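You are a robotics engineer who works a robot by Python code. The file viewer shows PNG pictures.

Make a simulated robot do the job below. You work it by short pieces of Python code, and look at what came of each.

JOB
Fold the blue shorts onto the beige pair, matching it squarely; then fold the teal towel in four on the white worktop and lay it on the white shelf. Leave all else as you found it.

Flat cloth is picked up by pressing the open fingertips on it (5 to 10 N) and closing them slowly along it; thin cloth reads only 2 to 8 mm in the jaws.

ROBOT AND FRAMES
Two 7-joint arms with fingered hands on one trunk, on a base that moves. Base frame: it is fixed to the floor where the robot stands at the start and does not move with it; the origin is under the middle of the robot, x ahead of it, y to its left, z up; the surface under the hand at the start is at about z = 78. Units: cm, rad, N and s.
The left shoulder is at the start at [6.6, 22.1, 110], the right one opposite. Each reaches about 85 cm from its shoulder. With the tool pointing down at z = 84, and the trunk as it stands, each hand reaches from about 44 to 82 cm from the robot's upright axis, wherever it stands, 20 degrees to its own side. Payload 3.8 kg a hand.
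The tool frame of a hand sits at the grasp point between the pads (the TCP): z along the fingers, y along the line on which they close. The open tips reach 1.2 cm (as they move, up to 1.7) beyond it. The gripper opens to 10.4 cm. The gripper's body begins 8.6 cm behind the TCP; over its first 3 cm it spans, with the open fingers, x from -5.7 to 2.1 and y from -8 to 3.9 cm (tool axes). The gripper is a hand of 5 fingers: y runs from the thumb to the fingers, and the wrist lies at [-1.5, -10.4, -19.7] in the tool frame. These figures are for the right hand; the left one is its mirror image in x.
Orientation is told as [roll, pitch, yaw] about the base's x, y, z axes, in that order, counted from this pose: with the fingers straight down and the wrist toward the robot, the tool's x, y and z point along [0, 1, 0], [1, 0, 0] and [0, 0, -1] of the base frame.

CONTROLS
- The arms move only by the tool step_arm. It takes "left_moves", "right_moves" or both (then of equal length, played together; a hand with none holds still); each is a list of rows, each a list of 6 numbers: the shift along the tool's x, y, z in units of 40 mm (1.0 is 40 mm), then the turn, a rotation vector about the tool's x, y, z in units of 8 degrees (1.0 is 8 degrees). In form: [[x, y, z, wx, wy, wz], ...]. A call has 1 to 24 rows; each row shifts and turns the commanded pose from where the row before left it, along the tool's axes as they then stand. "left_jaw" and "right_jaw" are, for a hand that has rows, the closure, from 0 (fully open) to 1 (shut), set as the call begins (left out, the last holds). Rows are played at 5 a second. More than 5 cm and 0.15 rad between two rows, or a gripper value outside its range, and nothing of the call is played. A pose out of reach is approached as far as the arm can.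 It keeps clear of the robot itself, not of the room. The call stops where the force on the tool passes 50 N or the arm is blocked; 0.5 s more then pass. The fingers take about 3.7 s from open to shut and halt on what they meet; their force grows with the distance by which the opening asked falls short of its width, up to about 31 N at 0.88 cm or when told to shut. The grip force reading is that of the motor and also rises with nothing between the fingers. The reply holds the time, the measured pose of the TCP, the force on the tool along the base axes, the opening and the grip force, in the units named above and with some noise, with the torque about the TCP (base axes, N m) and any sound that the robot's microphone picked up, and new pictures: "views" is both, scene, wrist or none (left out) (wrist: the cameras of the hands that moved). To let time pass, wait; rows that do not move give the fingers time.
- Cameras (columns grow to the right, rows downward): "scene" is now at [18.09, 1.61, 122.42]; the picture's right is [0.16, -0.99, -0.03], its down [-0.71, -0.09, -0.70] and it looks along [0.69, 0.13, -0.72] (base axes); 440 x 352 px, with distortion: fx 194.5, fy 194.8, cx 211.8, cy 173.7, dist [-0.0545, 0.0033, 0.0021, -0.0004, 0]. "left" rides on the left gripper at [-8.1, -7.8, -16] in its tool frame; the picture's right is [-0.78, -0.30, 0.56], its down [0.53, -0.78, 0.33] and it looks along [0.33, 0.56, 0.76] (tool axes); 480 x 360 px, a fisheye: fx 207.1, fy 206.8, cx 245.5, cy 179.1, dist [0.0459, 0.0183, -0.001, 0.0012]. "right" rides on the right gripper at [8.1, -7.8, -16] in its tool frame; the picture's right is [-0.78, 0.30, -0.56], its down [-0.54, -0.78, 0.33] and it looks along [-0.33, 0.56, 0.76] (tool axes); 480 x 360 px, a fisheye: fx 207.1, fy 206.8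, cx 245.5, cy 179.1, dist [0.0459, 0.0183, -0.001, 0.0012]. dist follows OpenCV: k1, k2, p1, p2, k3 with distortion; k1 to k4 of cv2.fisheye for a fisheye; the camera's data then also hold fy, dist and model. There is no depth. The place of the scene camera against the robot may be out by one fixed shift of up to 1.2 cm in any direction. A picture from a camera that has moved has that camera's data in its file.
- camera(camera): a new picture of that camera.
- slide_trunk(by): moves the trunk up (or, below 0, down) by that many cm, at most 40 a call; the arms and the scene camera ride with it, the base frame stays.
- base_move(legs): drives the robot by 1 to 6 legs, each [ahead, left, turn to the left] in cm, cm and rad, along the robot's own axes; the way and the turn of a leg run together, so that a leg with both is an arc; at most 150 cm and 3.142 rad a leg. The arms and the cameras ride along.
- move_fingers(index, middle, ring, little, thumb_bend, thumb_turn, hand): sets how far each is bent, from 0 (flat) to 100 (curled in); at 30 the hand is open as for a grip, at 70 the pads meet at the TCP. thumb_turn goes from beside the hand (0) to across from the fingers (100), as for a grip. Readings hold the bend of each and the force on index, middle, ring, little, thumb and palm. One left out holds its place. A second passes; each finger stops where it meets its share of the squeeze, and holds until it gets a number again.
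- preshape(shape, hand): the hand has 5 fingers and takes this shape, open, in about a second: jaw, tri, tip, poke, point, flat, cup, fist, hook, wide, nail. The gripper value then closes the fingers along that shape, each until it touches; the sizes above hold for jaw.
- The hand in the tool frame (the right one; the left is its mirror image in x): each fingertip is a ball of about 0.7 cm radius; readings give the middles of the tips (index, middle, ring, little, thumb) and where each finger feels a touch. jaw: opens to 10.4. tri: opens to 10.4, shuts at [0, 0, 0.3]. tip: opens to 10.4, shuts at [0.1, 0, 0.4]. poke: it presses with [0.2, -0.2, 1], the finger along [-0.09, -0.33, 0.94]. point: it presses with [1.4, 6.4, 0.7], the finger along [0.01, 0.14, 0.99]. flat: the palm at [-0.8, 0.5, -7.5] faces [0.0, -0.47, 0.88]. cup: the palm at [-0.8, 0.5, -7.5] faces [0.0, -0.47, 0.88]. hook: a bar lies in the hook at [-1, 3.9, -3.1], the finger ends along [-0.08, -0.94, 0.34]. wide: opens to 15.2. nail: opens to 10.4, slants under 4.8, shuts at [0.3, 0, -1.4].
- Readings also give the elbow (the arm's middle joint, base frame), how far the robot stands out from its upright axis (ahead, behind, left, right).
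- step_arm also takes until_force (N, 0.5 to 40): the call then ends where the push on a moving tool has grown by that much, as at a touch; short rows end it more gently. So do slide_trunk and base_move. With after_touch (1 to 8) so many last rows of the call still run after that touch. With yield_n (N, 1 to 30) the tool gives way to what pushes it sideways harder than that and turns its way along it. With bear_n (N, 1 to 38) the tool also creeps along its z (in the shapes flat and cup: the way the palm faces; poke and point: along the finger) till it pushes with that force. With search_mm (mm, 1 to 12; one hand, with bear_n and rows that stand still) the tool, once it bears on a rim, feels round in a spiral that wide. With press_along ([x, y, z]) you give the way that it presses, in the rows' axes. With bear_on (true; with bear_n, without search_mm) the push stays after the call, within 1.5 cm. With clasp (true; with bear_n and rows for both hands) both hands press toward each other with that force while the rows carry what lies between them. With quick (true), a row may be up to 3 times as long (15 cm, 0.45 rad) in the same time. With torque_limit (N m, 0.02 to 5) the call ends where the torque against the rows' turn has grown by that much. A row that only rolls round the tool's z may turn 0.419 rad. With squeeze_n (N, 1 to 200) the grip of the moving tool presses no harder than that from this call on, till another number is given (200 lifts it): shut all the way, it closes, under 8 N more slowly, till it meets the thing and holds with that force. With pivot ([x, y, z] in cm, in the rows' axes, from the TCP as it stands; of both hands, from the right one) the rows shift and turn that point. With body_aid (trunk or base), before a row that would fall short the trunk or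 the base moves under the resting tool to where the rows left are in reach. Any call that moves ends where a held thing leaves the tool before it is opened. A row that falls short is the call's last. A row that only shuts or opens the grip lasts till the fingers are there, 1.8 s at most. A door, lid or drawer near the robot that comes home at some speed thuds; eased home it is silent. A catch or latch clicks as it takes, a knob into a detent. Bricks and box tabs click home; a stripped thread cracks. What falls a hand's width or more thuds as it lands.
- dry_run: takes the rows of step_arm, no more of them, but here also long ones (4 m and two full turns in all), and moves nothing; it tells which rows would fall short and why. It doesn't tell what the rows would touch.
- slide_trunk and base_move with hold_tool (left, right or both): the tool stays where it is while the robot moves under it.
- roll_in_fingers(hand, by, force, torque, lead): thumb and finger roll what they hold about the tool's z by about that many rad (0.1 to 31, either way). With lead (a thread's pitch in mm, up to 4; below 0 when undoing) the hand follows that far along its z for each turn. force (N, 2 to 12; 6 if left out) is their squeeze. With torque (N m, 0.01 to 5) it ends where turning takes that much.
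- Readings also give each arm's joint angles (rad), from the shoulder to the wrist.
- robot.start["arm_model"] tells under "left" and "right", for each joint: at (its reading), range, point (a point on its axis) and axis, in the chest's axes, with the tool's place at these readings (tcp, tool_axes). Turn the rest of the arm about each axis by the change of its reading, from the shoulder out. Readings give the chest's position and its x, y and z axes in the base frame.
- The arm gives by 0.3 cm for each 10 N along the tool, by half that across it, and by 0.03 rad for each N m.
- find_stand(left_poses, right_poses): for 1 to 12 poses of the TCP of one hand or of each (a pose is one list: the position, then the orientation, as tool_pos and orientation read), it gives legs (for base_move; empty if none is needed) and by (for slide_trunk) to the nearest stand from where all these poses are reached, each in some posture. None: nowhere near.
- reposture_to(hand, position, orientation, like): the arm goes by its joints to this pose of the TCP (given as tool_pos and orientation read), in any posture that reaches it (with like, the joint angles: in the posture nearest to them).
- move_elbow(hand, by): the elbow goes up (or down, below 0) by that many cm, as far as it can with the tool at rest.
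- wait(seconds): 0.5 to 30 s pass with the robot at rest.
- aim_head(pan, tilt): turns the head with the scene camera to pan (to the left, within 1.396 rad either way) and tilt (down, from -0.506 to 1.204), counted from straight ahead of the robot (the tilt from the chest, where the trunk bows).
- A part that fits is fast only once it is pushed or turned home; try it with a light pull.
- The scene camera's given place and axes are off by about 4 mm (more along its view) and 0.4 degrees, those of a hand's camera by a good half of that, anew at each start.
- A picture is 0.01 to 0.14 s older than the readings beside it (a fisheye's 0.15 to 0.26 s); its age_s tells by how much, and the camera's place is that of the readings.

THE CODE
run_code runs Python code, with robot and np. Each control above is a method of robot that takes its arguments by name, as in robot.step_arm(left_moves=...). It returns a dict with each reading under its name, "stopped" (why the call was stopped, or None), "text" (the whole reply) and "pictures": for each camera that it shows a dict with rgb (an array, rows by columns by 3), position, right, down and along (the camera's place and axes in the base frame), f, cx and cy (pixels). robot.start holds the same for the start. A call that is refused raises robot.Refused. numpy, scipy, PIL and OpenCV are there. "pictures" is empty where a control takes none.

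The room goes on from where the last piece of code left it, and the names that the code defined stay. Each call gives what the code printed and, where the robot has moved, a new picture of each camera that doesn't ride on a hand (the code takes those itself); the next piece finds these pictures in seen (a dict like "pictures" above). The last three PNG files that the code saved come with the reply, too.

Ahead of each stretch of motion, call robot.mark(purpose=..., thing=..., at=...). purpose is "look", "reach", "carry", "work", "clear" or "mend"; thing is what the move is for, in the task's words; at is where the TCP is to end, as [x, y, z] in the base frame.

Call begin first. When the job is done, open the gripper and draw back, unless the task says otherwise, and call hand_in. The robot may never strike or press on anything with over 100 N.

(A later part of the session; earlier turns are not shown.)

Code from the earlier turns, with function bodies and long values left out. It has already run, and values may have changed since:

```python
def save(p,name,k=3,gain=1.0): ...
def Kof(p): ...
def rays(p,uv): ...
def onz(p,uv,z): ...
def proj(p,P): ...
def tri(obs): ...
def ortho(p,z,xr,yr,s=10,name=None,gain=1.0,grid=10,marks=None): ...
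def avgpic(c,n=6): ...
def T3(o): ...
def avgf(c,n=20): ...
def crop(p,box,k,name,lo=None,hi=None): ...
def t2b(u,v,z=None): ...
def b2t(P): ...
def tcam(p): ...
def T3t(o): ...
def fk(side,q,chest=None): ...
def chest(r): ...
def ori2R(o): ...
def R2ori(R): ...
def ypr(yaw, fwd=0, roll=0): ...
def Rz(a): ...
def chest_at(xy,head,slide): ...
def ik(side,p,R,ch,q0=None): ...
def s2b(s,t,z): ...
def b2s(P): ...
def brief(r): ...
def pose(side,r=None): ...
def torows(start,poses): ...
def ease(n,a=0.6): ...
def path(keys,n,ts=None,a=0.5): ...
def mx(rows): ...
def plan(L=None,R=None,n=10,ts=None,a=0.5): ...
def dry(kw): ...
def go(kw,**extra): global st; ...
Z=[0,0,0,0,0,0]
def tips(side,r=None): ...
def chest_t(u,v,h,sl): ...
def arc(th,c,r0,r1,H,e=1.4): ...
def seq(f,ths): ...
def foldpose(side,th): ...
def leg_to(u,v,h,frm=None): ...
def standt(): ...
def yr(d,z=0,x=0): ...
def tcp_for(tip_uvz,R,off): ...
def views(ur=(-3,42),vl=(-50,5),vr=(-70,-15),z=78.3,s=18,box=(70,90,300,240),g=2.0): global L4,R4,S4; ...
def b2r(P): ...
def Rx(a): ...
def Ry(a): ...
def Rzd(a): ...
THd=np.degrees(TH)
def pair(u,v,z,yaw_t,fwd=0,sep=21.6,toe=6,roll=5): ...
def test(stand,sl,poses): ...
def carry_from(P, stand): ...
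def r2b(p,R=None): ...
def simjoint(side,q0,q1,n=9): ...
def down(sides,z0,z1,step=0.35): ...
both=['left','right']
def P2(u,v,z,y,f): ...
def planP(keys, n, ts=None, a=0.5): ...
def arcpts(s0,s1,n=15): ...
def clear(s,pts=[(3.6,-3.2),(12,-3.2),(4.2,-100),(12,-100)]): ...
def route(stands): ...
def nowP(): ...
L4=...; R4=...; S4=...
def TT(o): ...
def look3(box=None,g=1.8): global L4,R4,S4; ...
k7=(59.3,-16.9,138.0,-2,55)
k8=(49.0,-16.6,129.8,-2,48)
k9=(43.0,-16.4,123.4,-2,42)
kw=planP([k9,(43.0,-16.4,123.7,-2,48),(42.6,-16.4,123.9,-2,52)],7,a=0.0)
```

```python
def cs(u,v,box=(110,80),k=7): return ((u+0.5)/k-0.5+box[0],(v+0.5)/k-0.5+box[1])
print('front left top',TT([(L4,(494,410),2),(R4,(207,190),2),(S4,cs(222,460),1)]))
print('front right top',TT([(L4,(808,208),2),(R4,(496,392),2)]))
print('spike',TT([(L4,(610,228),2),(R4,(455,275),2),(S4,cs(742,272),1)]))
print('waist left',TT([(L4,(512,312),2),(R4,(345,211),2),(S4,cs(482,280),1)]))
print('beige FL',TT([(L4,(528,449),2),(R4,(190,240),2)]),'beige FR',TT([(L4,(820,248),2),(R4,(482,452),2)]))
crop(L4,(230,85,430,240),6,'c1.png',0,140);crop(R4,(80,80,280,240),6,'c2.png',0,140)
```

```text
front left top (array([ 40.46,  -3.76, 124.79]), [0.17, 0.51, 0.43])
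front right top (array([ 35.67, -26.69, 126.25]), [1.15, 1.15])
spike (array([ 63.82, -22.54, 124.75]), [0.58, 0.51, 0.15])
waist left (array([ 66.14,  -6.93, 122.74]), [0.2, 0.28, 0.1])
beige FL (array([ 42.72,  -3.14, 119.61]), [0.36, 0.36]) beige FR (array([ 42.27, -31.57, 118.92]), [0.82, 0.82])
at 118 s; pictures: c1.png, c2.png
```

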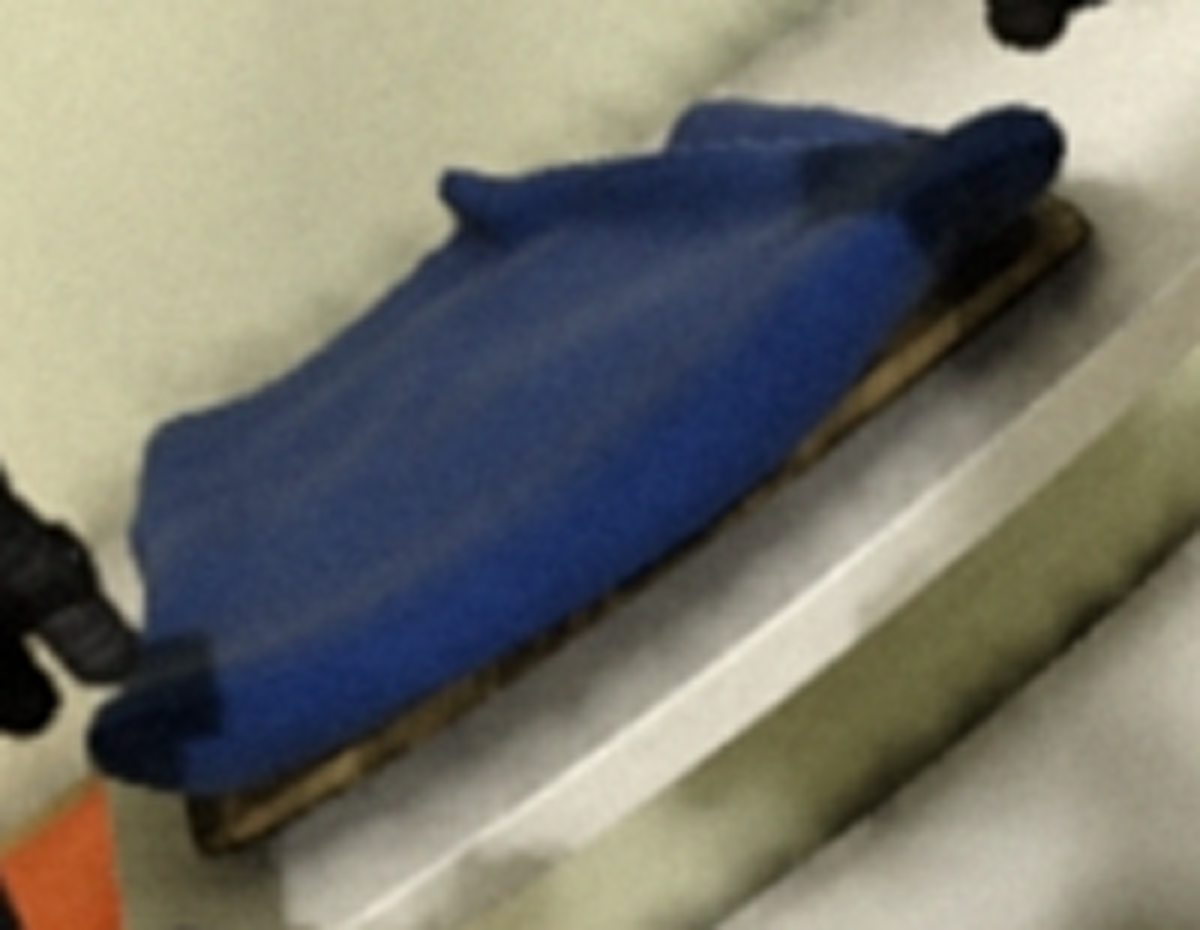

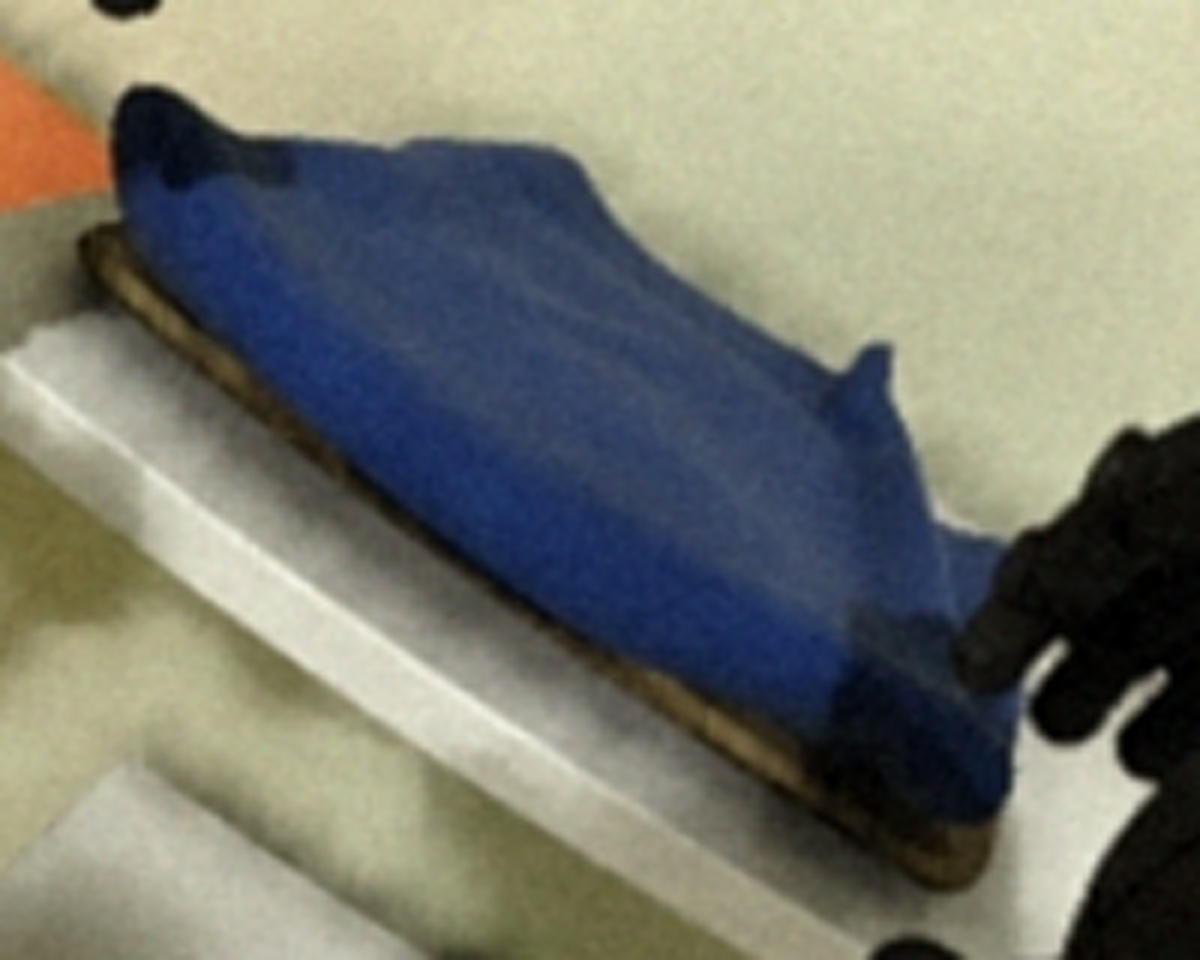

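```python
RPl=ypr(THd-6,15,-3);RPr=ypr(THd+6,15,3)
robot.mark(purpose='work',thing='blue shorts',at=list(t2b(41.8,-5.4,122.5)))
kw=plan(L=[(t2b(37,-5.4,129.0),ypr(THd-7,24,-3)),(t2b(41.6,-5.4,126.6),RPl)],R=[(t2b(36.5,-27.4,129.0),ypr(THd+6,24,3)),(t2b(41.2,-28.0,126.6),RPr)],n=8,ts=[0,0.45,1])
r=dry(kw)
go(kw,left_jaw=0.95,right_jaw=0.95)
go(down(both,123.6,121.4,0.45),until_force=3)
go({'left_moves':[Z]*4,'right_moves':[Z]*4},bear_n=4)
look3((110,80,280,200))
```

```text
{'left_moves': (np.float64(1.54), np.float64(0.063)), 'right_moves': (np.float64(1.66), np.float64(0.063))}
every row is in reach
left fingertips at the last pose, as now bent (base frame): [[63.9, 33.3, 126.9], [63.5, 34.9, 126.8], [63.1, 36.5, 127.2], [62.7, 38.0, 128.3], [58.4, 32.5, 125.5]]
right fingertips at the last pose, as now bent (base frame): [[70.9, 13.8, 126.9], [71.7, 12.3, 126.8], [72.4, 10.8, 127.1], [73.1, 9.3, 128.4], [66.3, 10.8, 125.5]]
t 119.7 stopped: None | base [16.94, -12.78, 0.402] trunk [-45.5, 0.2] chest [13.79, -13.98, 138.52]
  left [61.09, 33.21, 126.55] uv [41.65 -5.46] ori [ -3.  -14.7  14.6] F [0.6, -0.7, 0.4] w 0.29 g 0.1 ff [0.1, 0.0, 0.0, 0.0, 0.1, 0.1]
     q [0.782, 0.658, -0.316, 1.749, 0.737, -1.365, 0.272] elbow [19.09, 31.0, 123.7]
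  right [68.67, 11.98, 126.6] uv [ 41.23 -28.  ] ori [  3.1 -15.   26.5] F [0.0, 0.1, 0.2] w 0.58 g 0.0 ff [0.1, 0.0, 0.1, 0.1, 0.0, 0.1]
     q [1.304, 0.335, -1.134, 1.635, 0.543, -1.438, 1.063] elbow [54.51, -28.31, 132.19]
t 122.2 stopped: stopped in row 6 (left hand): the force on the tool changed by as much as was asked; the commanded pose now lies on the row's line, as far along as the tool got | base [16.94, -12.78, 0.402] trunk [-45.6, 0.1] chest [13.74, -14.01, 138.51]
  left [61.09, 33.21, 122.79] uv [41.65 -5.46] ori [ -3.1 -14.7  14.7] F [0.2, -1.2, 1.5] w 0.55 g 0.1 ff [0.0, 0.1, 0.1, 0.0, 0.0, 0.0]
     q [0.691, 0.665, -0.314, 1.758, 0.709, -1.285, 0.271] elbow [17.6, 30.61, 122.2]
  right [68.71, 11.98, 122.67] uv [ 41.27 -28.02] ori [  3.1 -15.1  26.5] F [-0.3, -0.2, 0.8] w 0.58 g 0.1 ff [0.0, 0.0, 0.0, 0.0, 0.0, 0.0]
     q [1.234, 0.347, -1.166, 1.642, 0.478, -1.388, 1.093] elbow [54.01, -28.8, 130.28]
t 123.5 stopped: None | base [16.94, -12.78, 0.402] trunk [-45.6, 0.1] chest [13.71, -14.03, 138.5]
  left [61.1, 33.22, 122.58] uv [41.66 -5.46] ori [ -3.  -14.8  14.7] F [-0.7, -1.4, 2.4] w 0.5 g 0.1 ff [0.0, 0.0, 0.1, 0.0, 0.0, 0.0]
     q [0.686, 0.663, -0.314, 1.756, 0.707, -1.278, 0.271] elbow [17.59, 30.51, 122.11]
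  right [68.76, 12.0, 122.33] uv [ 41.32 -28.02] ori [  3.1 -15.2  26.5] F [0.2, -0.1, 0.5] w 0.6 g 6.0 ff [0.0, 0.0, 0.1, 0.0, 0.0, 0.0]
     q [1.229, 0.347, -1.169, 1.639, 0.471, -1.379, 1.094] elbow [54.0, -28.8, 130.09]
at 124 s; pictures: scene, c1.png, c2.png, c3.png
```

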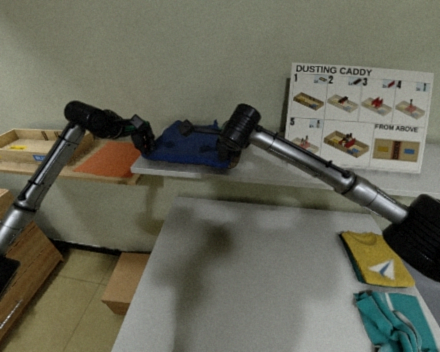

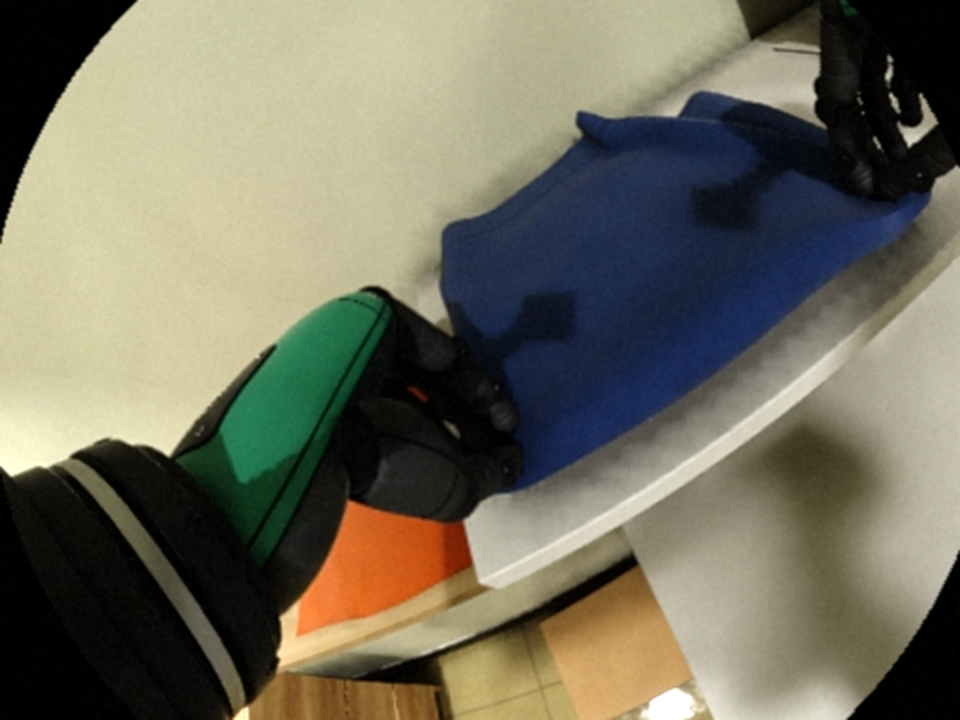

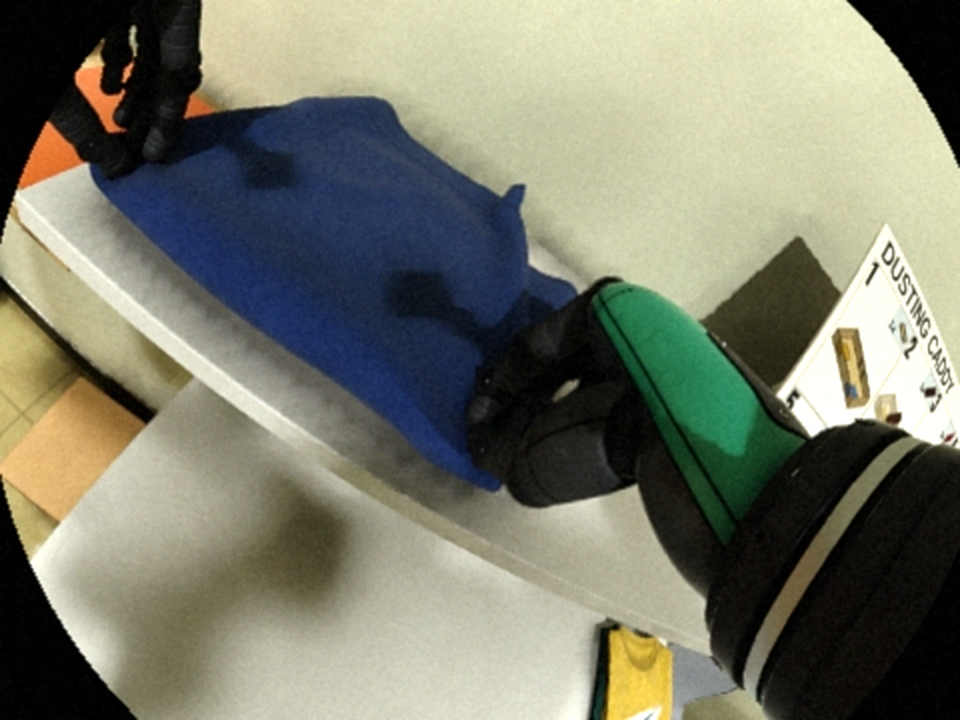

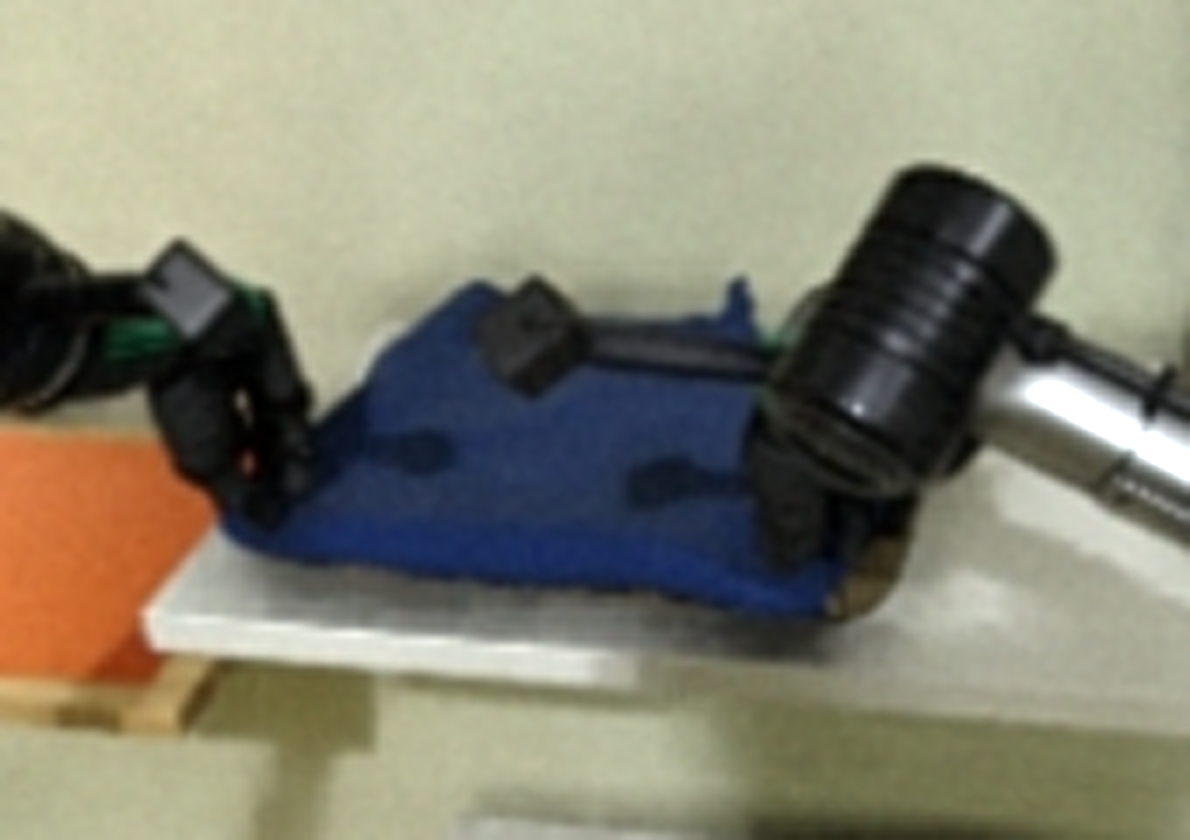

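```python
RW=ypr(THd-8,32,0)
robot.mark(purpose='work',thing='blue shorts',at=list(t2b(62.6,-25,122.0)))
kw=plan(L=[(t2b(42.5,-6,126.8),RPl),(t2b(58,-14.5,127.0),RW),(t2b(62.6,-17.5,123.0),RW)],
        R=[(t2b(40,-29,127.0),RPr),(t2b(28,-44,128),ypr(THd+4,10)),(t2b(25,-50,126),ypr(THd,5))],n=14,ts=[0,0.22,0.72,1])
kw2=dict(kw);kw2['left_moves']=kw['left_moves']+torows((t2b(62.6,-17.5,123.0),RW),[(t2b(62.6,-25.5,122.0),RW)]);kw2['right_moves']=kw['right_moves']+[Z]
r=dry(kw2)
if r['text'].startswith('every'):
    go(kw)
    look3((110,80,280,200))
```

```text
{'left_moves': (np.float64(8.06), np.float64(0.055)), 'right_moves': (np.float64(4.34), np.float64(0.03))}
every row is in reach
left fingertips at the last pose, as now bent (base frame): [[89.0, 21.4, 122.0], [88.6, 23.1, 122.0], [88.0, 24.6, 122.4], [87.2, 26.0, 123.5], [87.0, 21.6, 121.0]]
right fingertips at the last pose, as now bent (base frame): [[61.8, -13.5, 125.7], [62.4, -15.1, 125.7], [62.7, -16.6, 126.0], [63.4, -18.1, 127.2], [61.1, -14.4, 125.9]]
t 124.5 stopped: stopped in row 3 (right hand): the held thing left the tool; the commanded pose is now the measured one | base [16.94, -12.78, 0.402] trunk [-45.6, 0.1] chest [13.75, -14.03, 138.51]
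  left [61.65, 33.04, 125.96] uv [42.11 -5.82] ori [ -3.  -14.7  14.6] F [0.7, -0.7, 0.5] w 0.48 g 0.0 ff [0.0, 0.0, 0.0, 0.0, 0.1, 0.0]
     q [0.78, 0.646, -0.326, 1.733, 0.721, -1.349, 0.271] elbow [19.3, 30.81, 123.5]
  right [68.26, 11.23, 125.99] uv [ 40.58 -28.56] ori [  3.1 -15.2  26.4] F [0.0, 0.2, -0.2] w 0.5 g 0.1 ff [0.0, 0.1, 0.0, 0.1, 0.1, 0.0]
     q [1.271, 0.354, -1.121, 1.677, 0.52, -1.45, 1.065] elbow [54.41, -28.88, 131.41]
at 124 s; pictures: scene, c1.png, c2.png, c3.png
```

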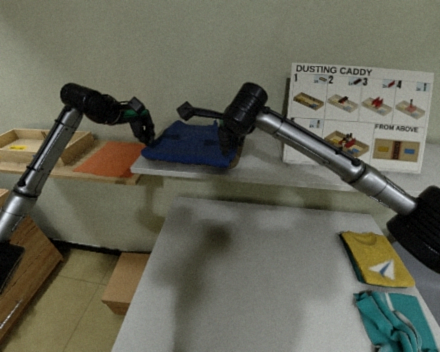

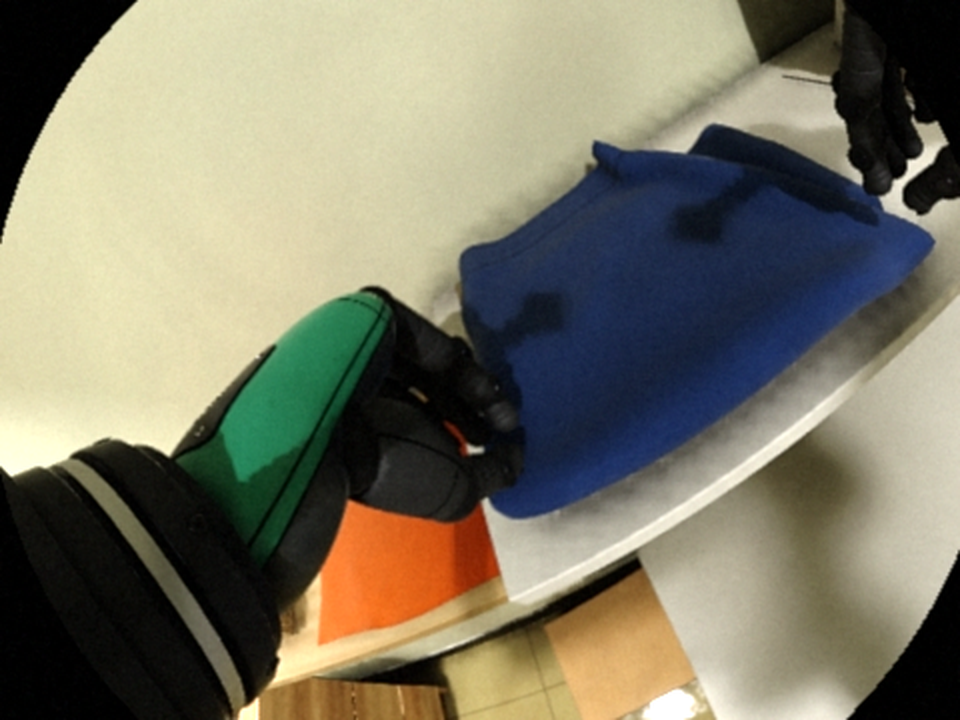

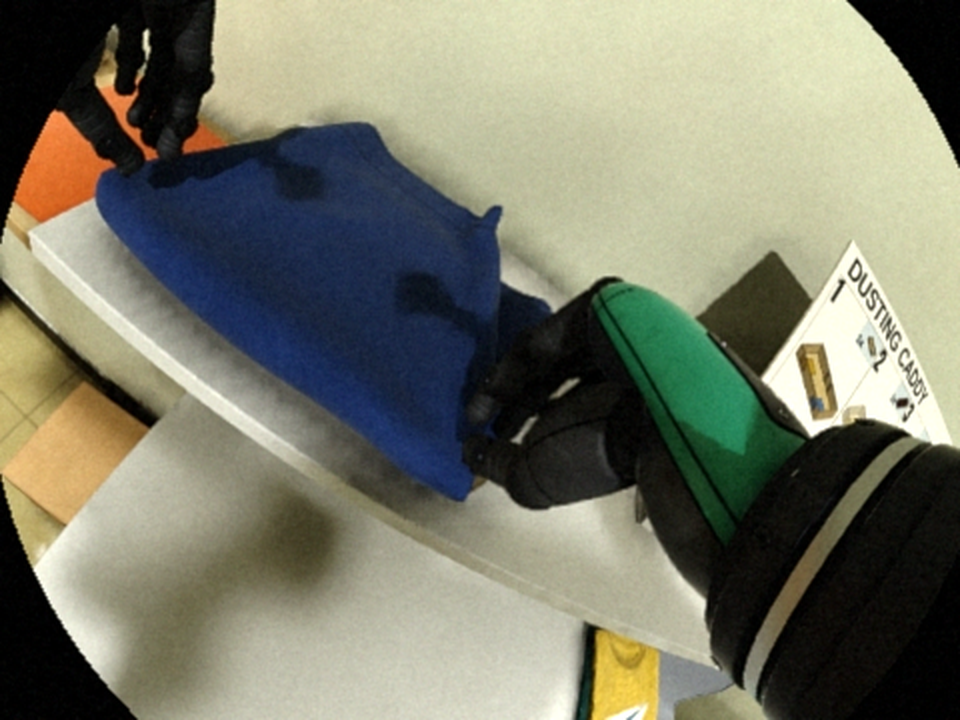

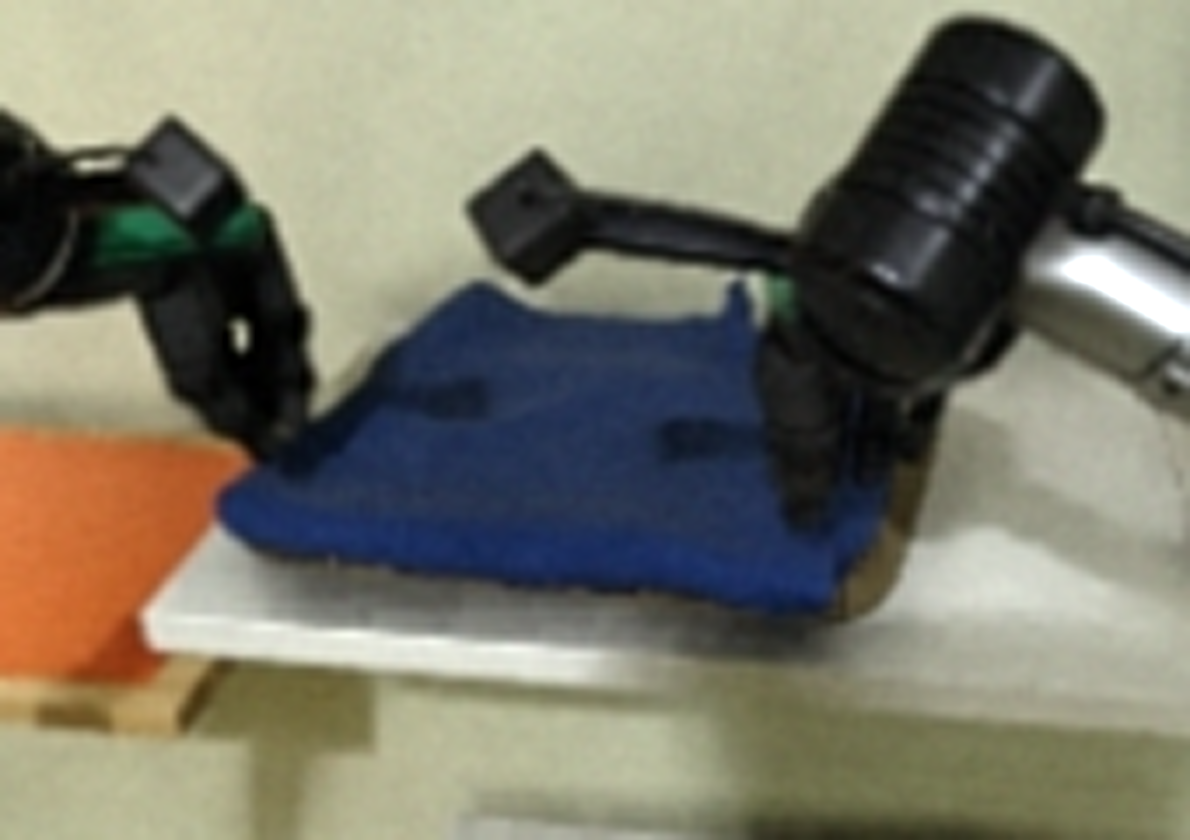

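```python
kw=plan(L=[(t2b(58,-14.5,127.0),RW),(t2b(62.6,-17.5,123.1),RW)],
        R=[(t2b(28,-44,128),ypr(THd+4,10)),(t2b(25,-50,126),ypr(THd,5))],n=11,ts=[0,0.66,1])
go(kw)
look3((110,80,280,200))
```

```text
t 127.3 stopped: None | base [16.94, -12.79, 0.402] trunk [-45.6, 0.1] chest [13.76, -13.96, 138.59]
  left [84.95, 29.44, 123.08] uv [ 62.63 -17.42] ori [ -0.2 -32.1  12.9] F [1.2, -1.7, 0.8] w 0.48 g 0.0 ff [0.0, 0.1, 0.1, 0.0, 0.1, 0.0]
     q [1.178, 0.106, -0.541, 0.709, 0.419, -0.583, 0.14] elbow [33.69, 20.42, 129.8]
  right [61.25, -14.25, 126.01] uv [ 25.02 -49.92] ori [ 0.1 -5.1 20.8] F [0.1, 0.2, -0.2] w 0.5 g 0.0 ff [0.1, 0.0, 0.0, 0.0, 0.1, 0.0]
     q [1.028, 1.122, -0.78, 2.403, 0.942, -1.632, 1.091] elbow [48.59, -50.69, 132.9]
at 127 s; pictures: scene, c1.png, c2.png, c3.png
```

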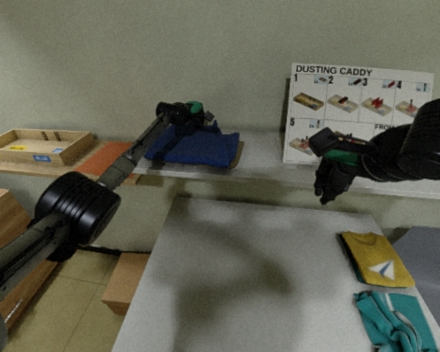

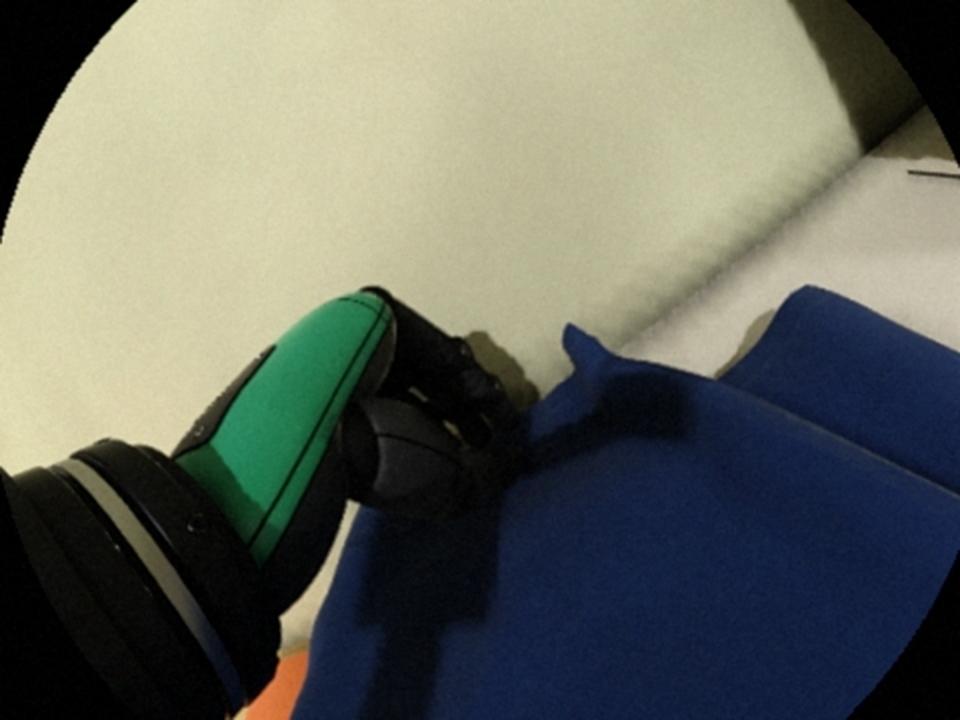

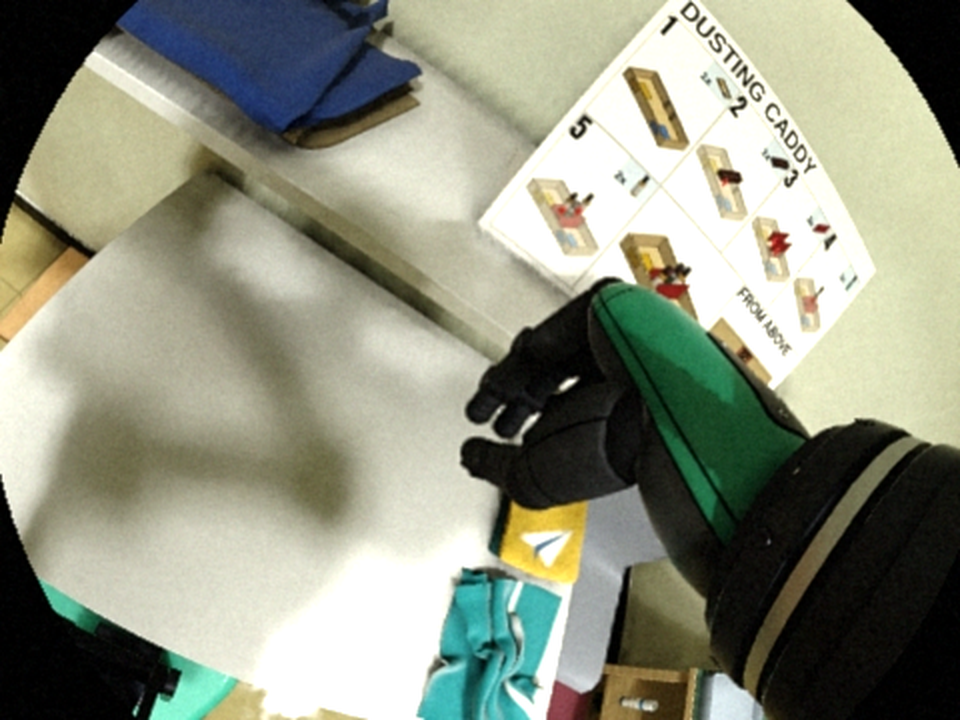

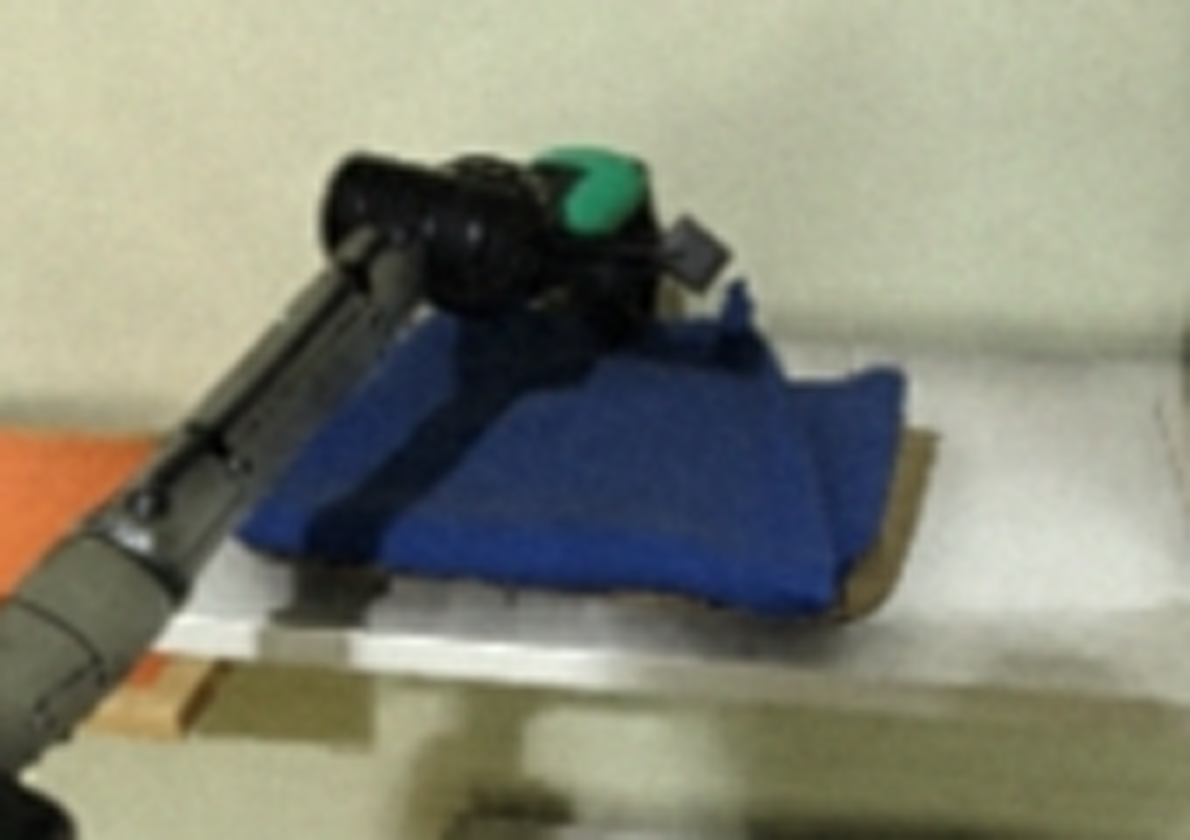

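```python
print('spike',TT([(L4,(568,323),2),(S4,cs(742,278),1)]))
kw=plan(L=[(t2b(63.3,-21.0,122.7),RW),(t2b(63.4,-24.3,121.9),RW)],n=7,a=0.4)
r=dry(kw)
go(kw)
look3((110,80,280,200))
```

```text
spike (array([ 60.  , -22.98, 126.47]), [0.21, 0.21])
{'left_moves': (np.float64(1.22), np.float64(0.001))}
every row is in reach
left fingertips at the last pose, as now bent (base frame): [[89.3, 22.9, 122.1], [88.9, 24.5, 122.1], [88.3, 26.1, 122.4], [87.5, 27.5, 123.5], [87.4, 23.1, 121.1]]
t 129.2 stopped: None | base [16.94, -12.78, 0.402] trunk [-45.6, 0.1] chest [13.68, -13.98, 138.58]
  left [88.03, 23.3, 122.13] uv [ 63.35 -24.26] ori [  0.  -32.2  12.8] F [0.3, 0.6, 4.2] w 0.43 g 0.0 ff [0.0, 0.1, 0.0, 0.0, 0.0, 0.0]
     q [1.274, -0.073, -0.564, 0.457, 0.262, -0.478, 0.272] elbow [36.29, 15.7, 132.5]
  right [61.2, -14.24, 126.05] uv [ 24.98 -49.89] ori [ 0.1 -5.2 20.9] F [0.1, 0.2, 0.0] w 0.5 g 0.1 ff [0.0, 0.0, 0.1, 0.1, 0.1, 0.0]
     q [1.028, 1.121, -0.78, 2.403, 0.942, -1.634, 1.091] elbow [48.59, -50.69, 132.9]
at 130 s; pictures: scene, c1.png, c2.png, c3.png
```

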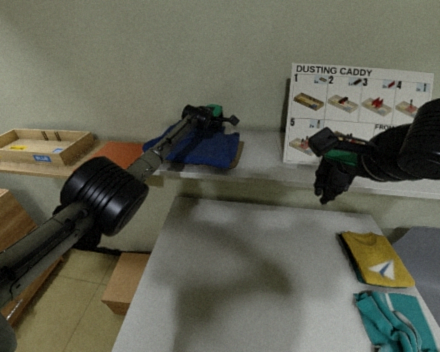

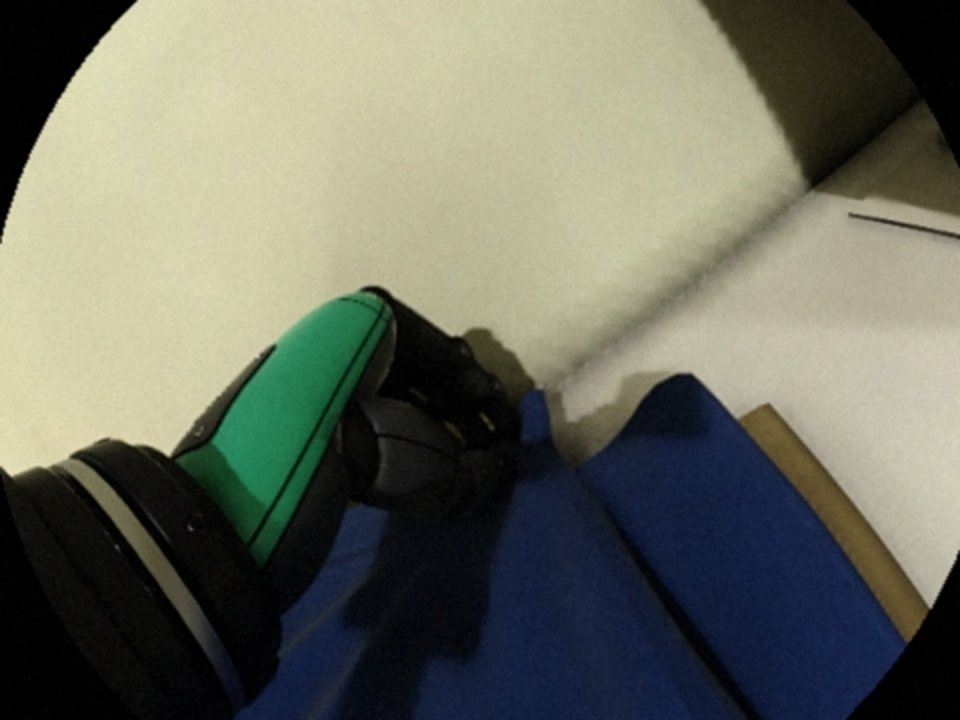

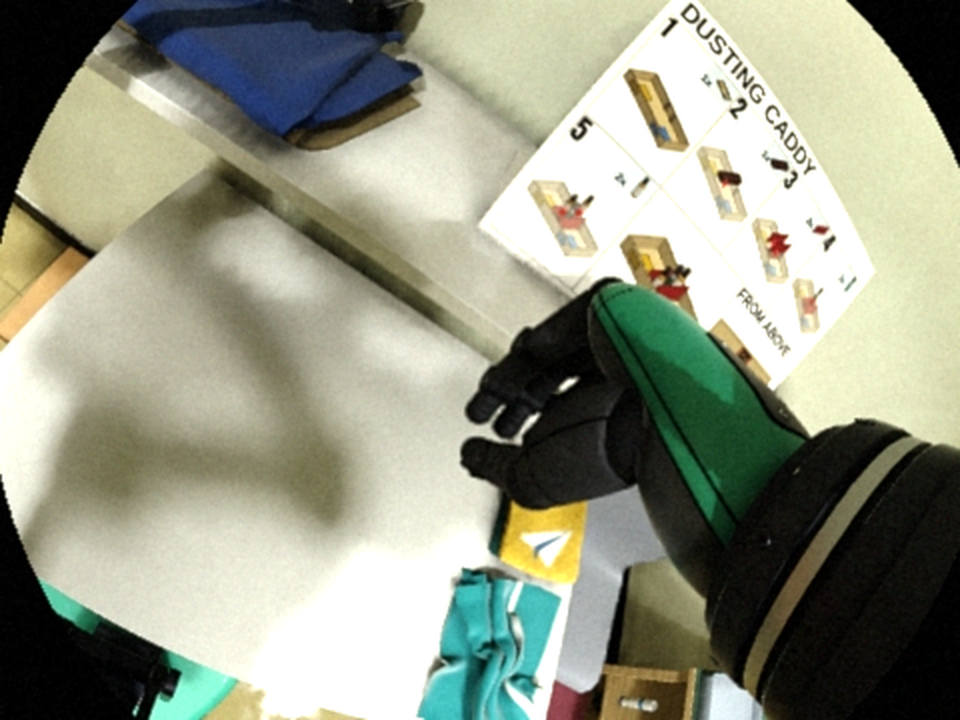

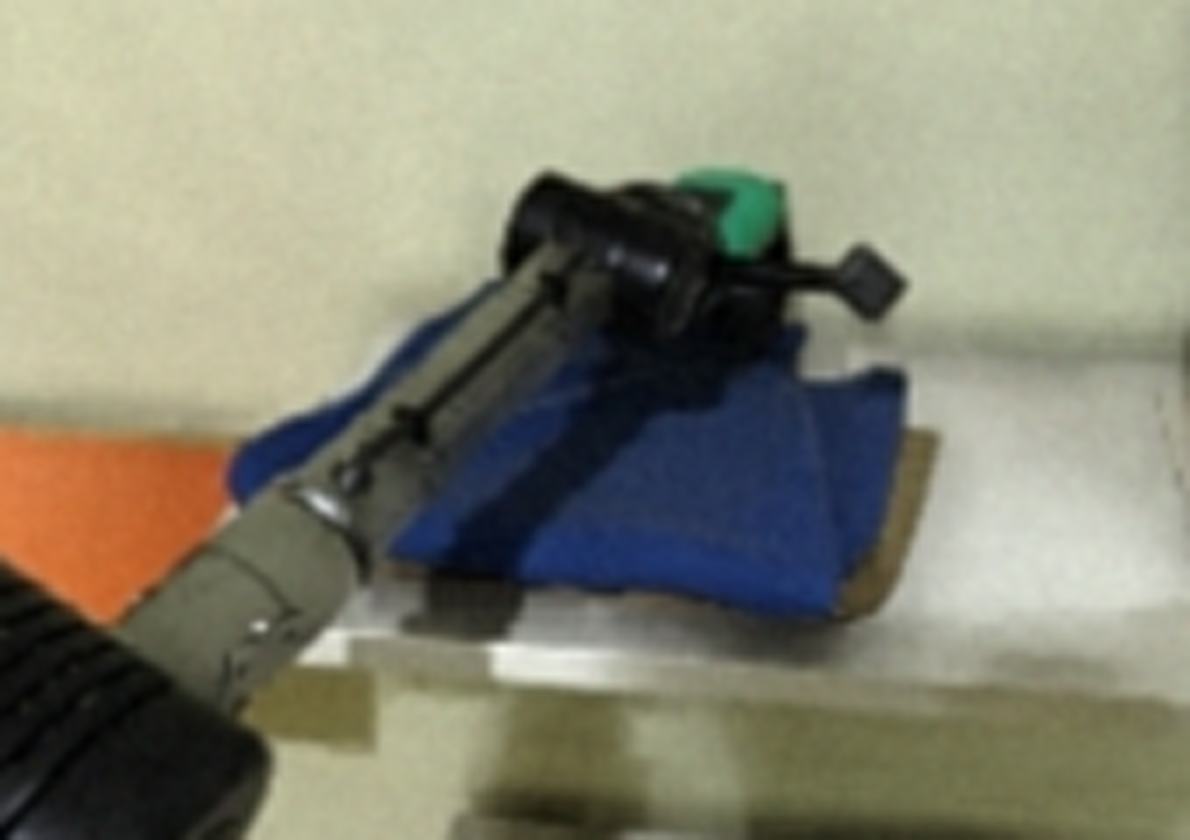

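```python
robot.mark(purpose='clear',thing='blue shorts',at=list(t2b(40,-10,132)))
kw=plan(L=[(t2b(62.3,-23.8,126.0),RW),(t2b(50,-15,131),ypr(THd-6,20)),(t2b(40,-7,131),ypr(THd-6,12))],n=10,ts=[0,0.2,0.62,1])
r=dry(kw)
go(kw)
look3((110,80,280,200))
```

```text
{'left_moves': (np.float64(5.8), np.float64(0.064))}
every row is in reach
left fingertips at the last pose, as now bent (base frame): [[61.4, 30.9, 130.7], [61.0, 32.5, 130.7], [60.5, 34.1, 131.1], [60.0, 35.6, 132.4], [59.4, 31.1, 130.5]]
Traceback (most recent call last):
  File "code51", line 5, in <module>
    go(kw)
    ~~^^^^
  File "code11", line 35, in go
    st=robot.step_arm(**kw,**extra); brief(st); return st
Refused: row 5 steps farther than a row can; nothing moved
at 130 s; pictures: scene
```

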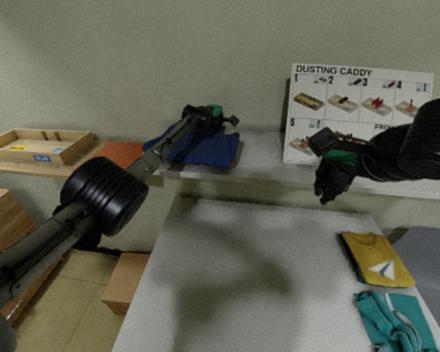

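```python
kw=plan(L=[(t2b(62.3,-23.8,126.0),RW),(t2b(50,-15,131),ypr(THd-6,20)),(t2b(40,-7,131),ypr(THd-6,12))],n=13,ts=[0,0.2,0.62,1])
print(mx(kw['left_moves']))
go(kw)
look3((110,80,280,200))
```

```text
(np.float64(4.48), np.float64(0.05))
t 132.6 stopped: None | base [16.94, -12.78, 0.4] trunk [-45.6, 0.1] chest [13.73, -13.96, 138.55]
  left [60.12, 31.28, 130.85] uv [40.06 -6.93] ori [  0.2 -11.7  14.6] F [0.2, -0.4, 0.2] w 0.43 g 0.0 ff [0.0, 0.0, 0.0, 0.1, 0.0, 0.0]
     q [0.958, 0.695, -0.442, 1.77, 0.771, -1.506, 0.358] elbow [20.6, 32.29, 127.4]
  right [61.25, -14.24, 126.03] uv [ 25.02 -49.91] ori [ 0.1 -5.1 20.8] F [0.2, 0.0, 0.0] w 0.5 g 0.1 ff [0.1, 0.0, 0.0, 0.0, 0.1, 0.0]
     q [1.03, 1.121, -0.78, 2.403, 0.944, -1.634, 1.091] elbow [48.59, -50.69, 132.9]
at 133 s; pictures: scene, c1.png, c2.png, c3.png
```

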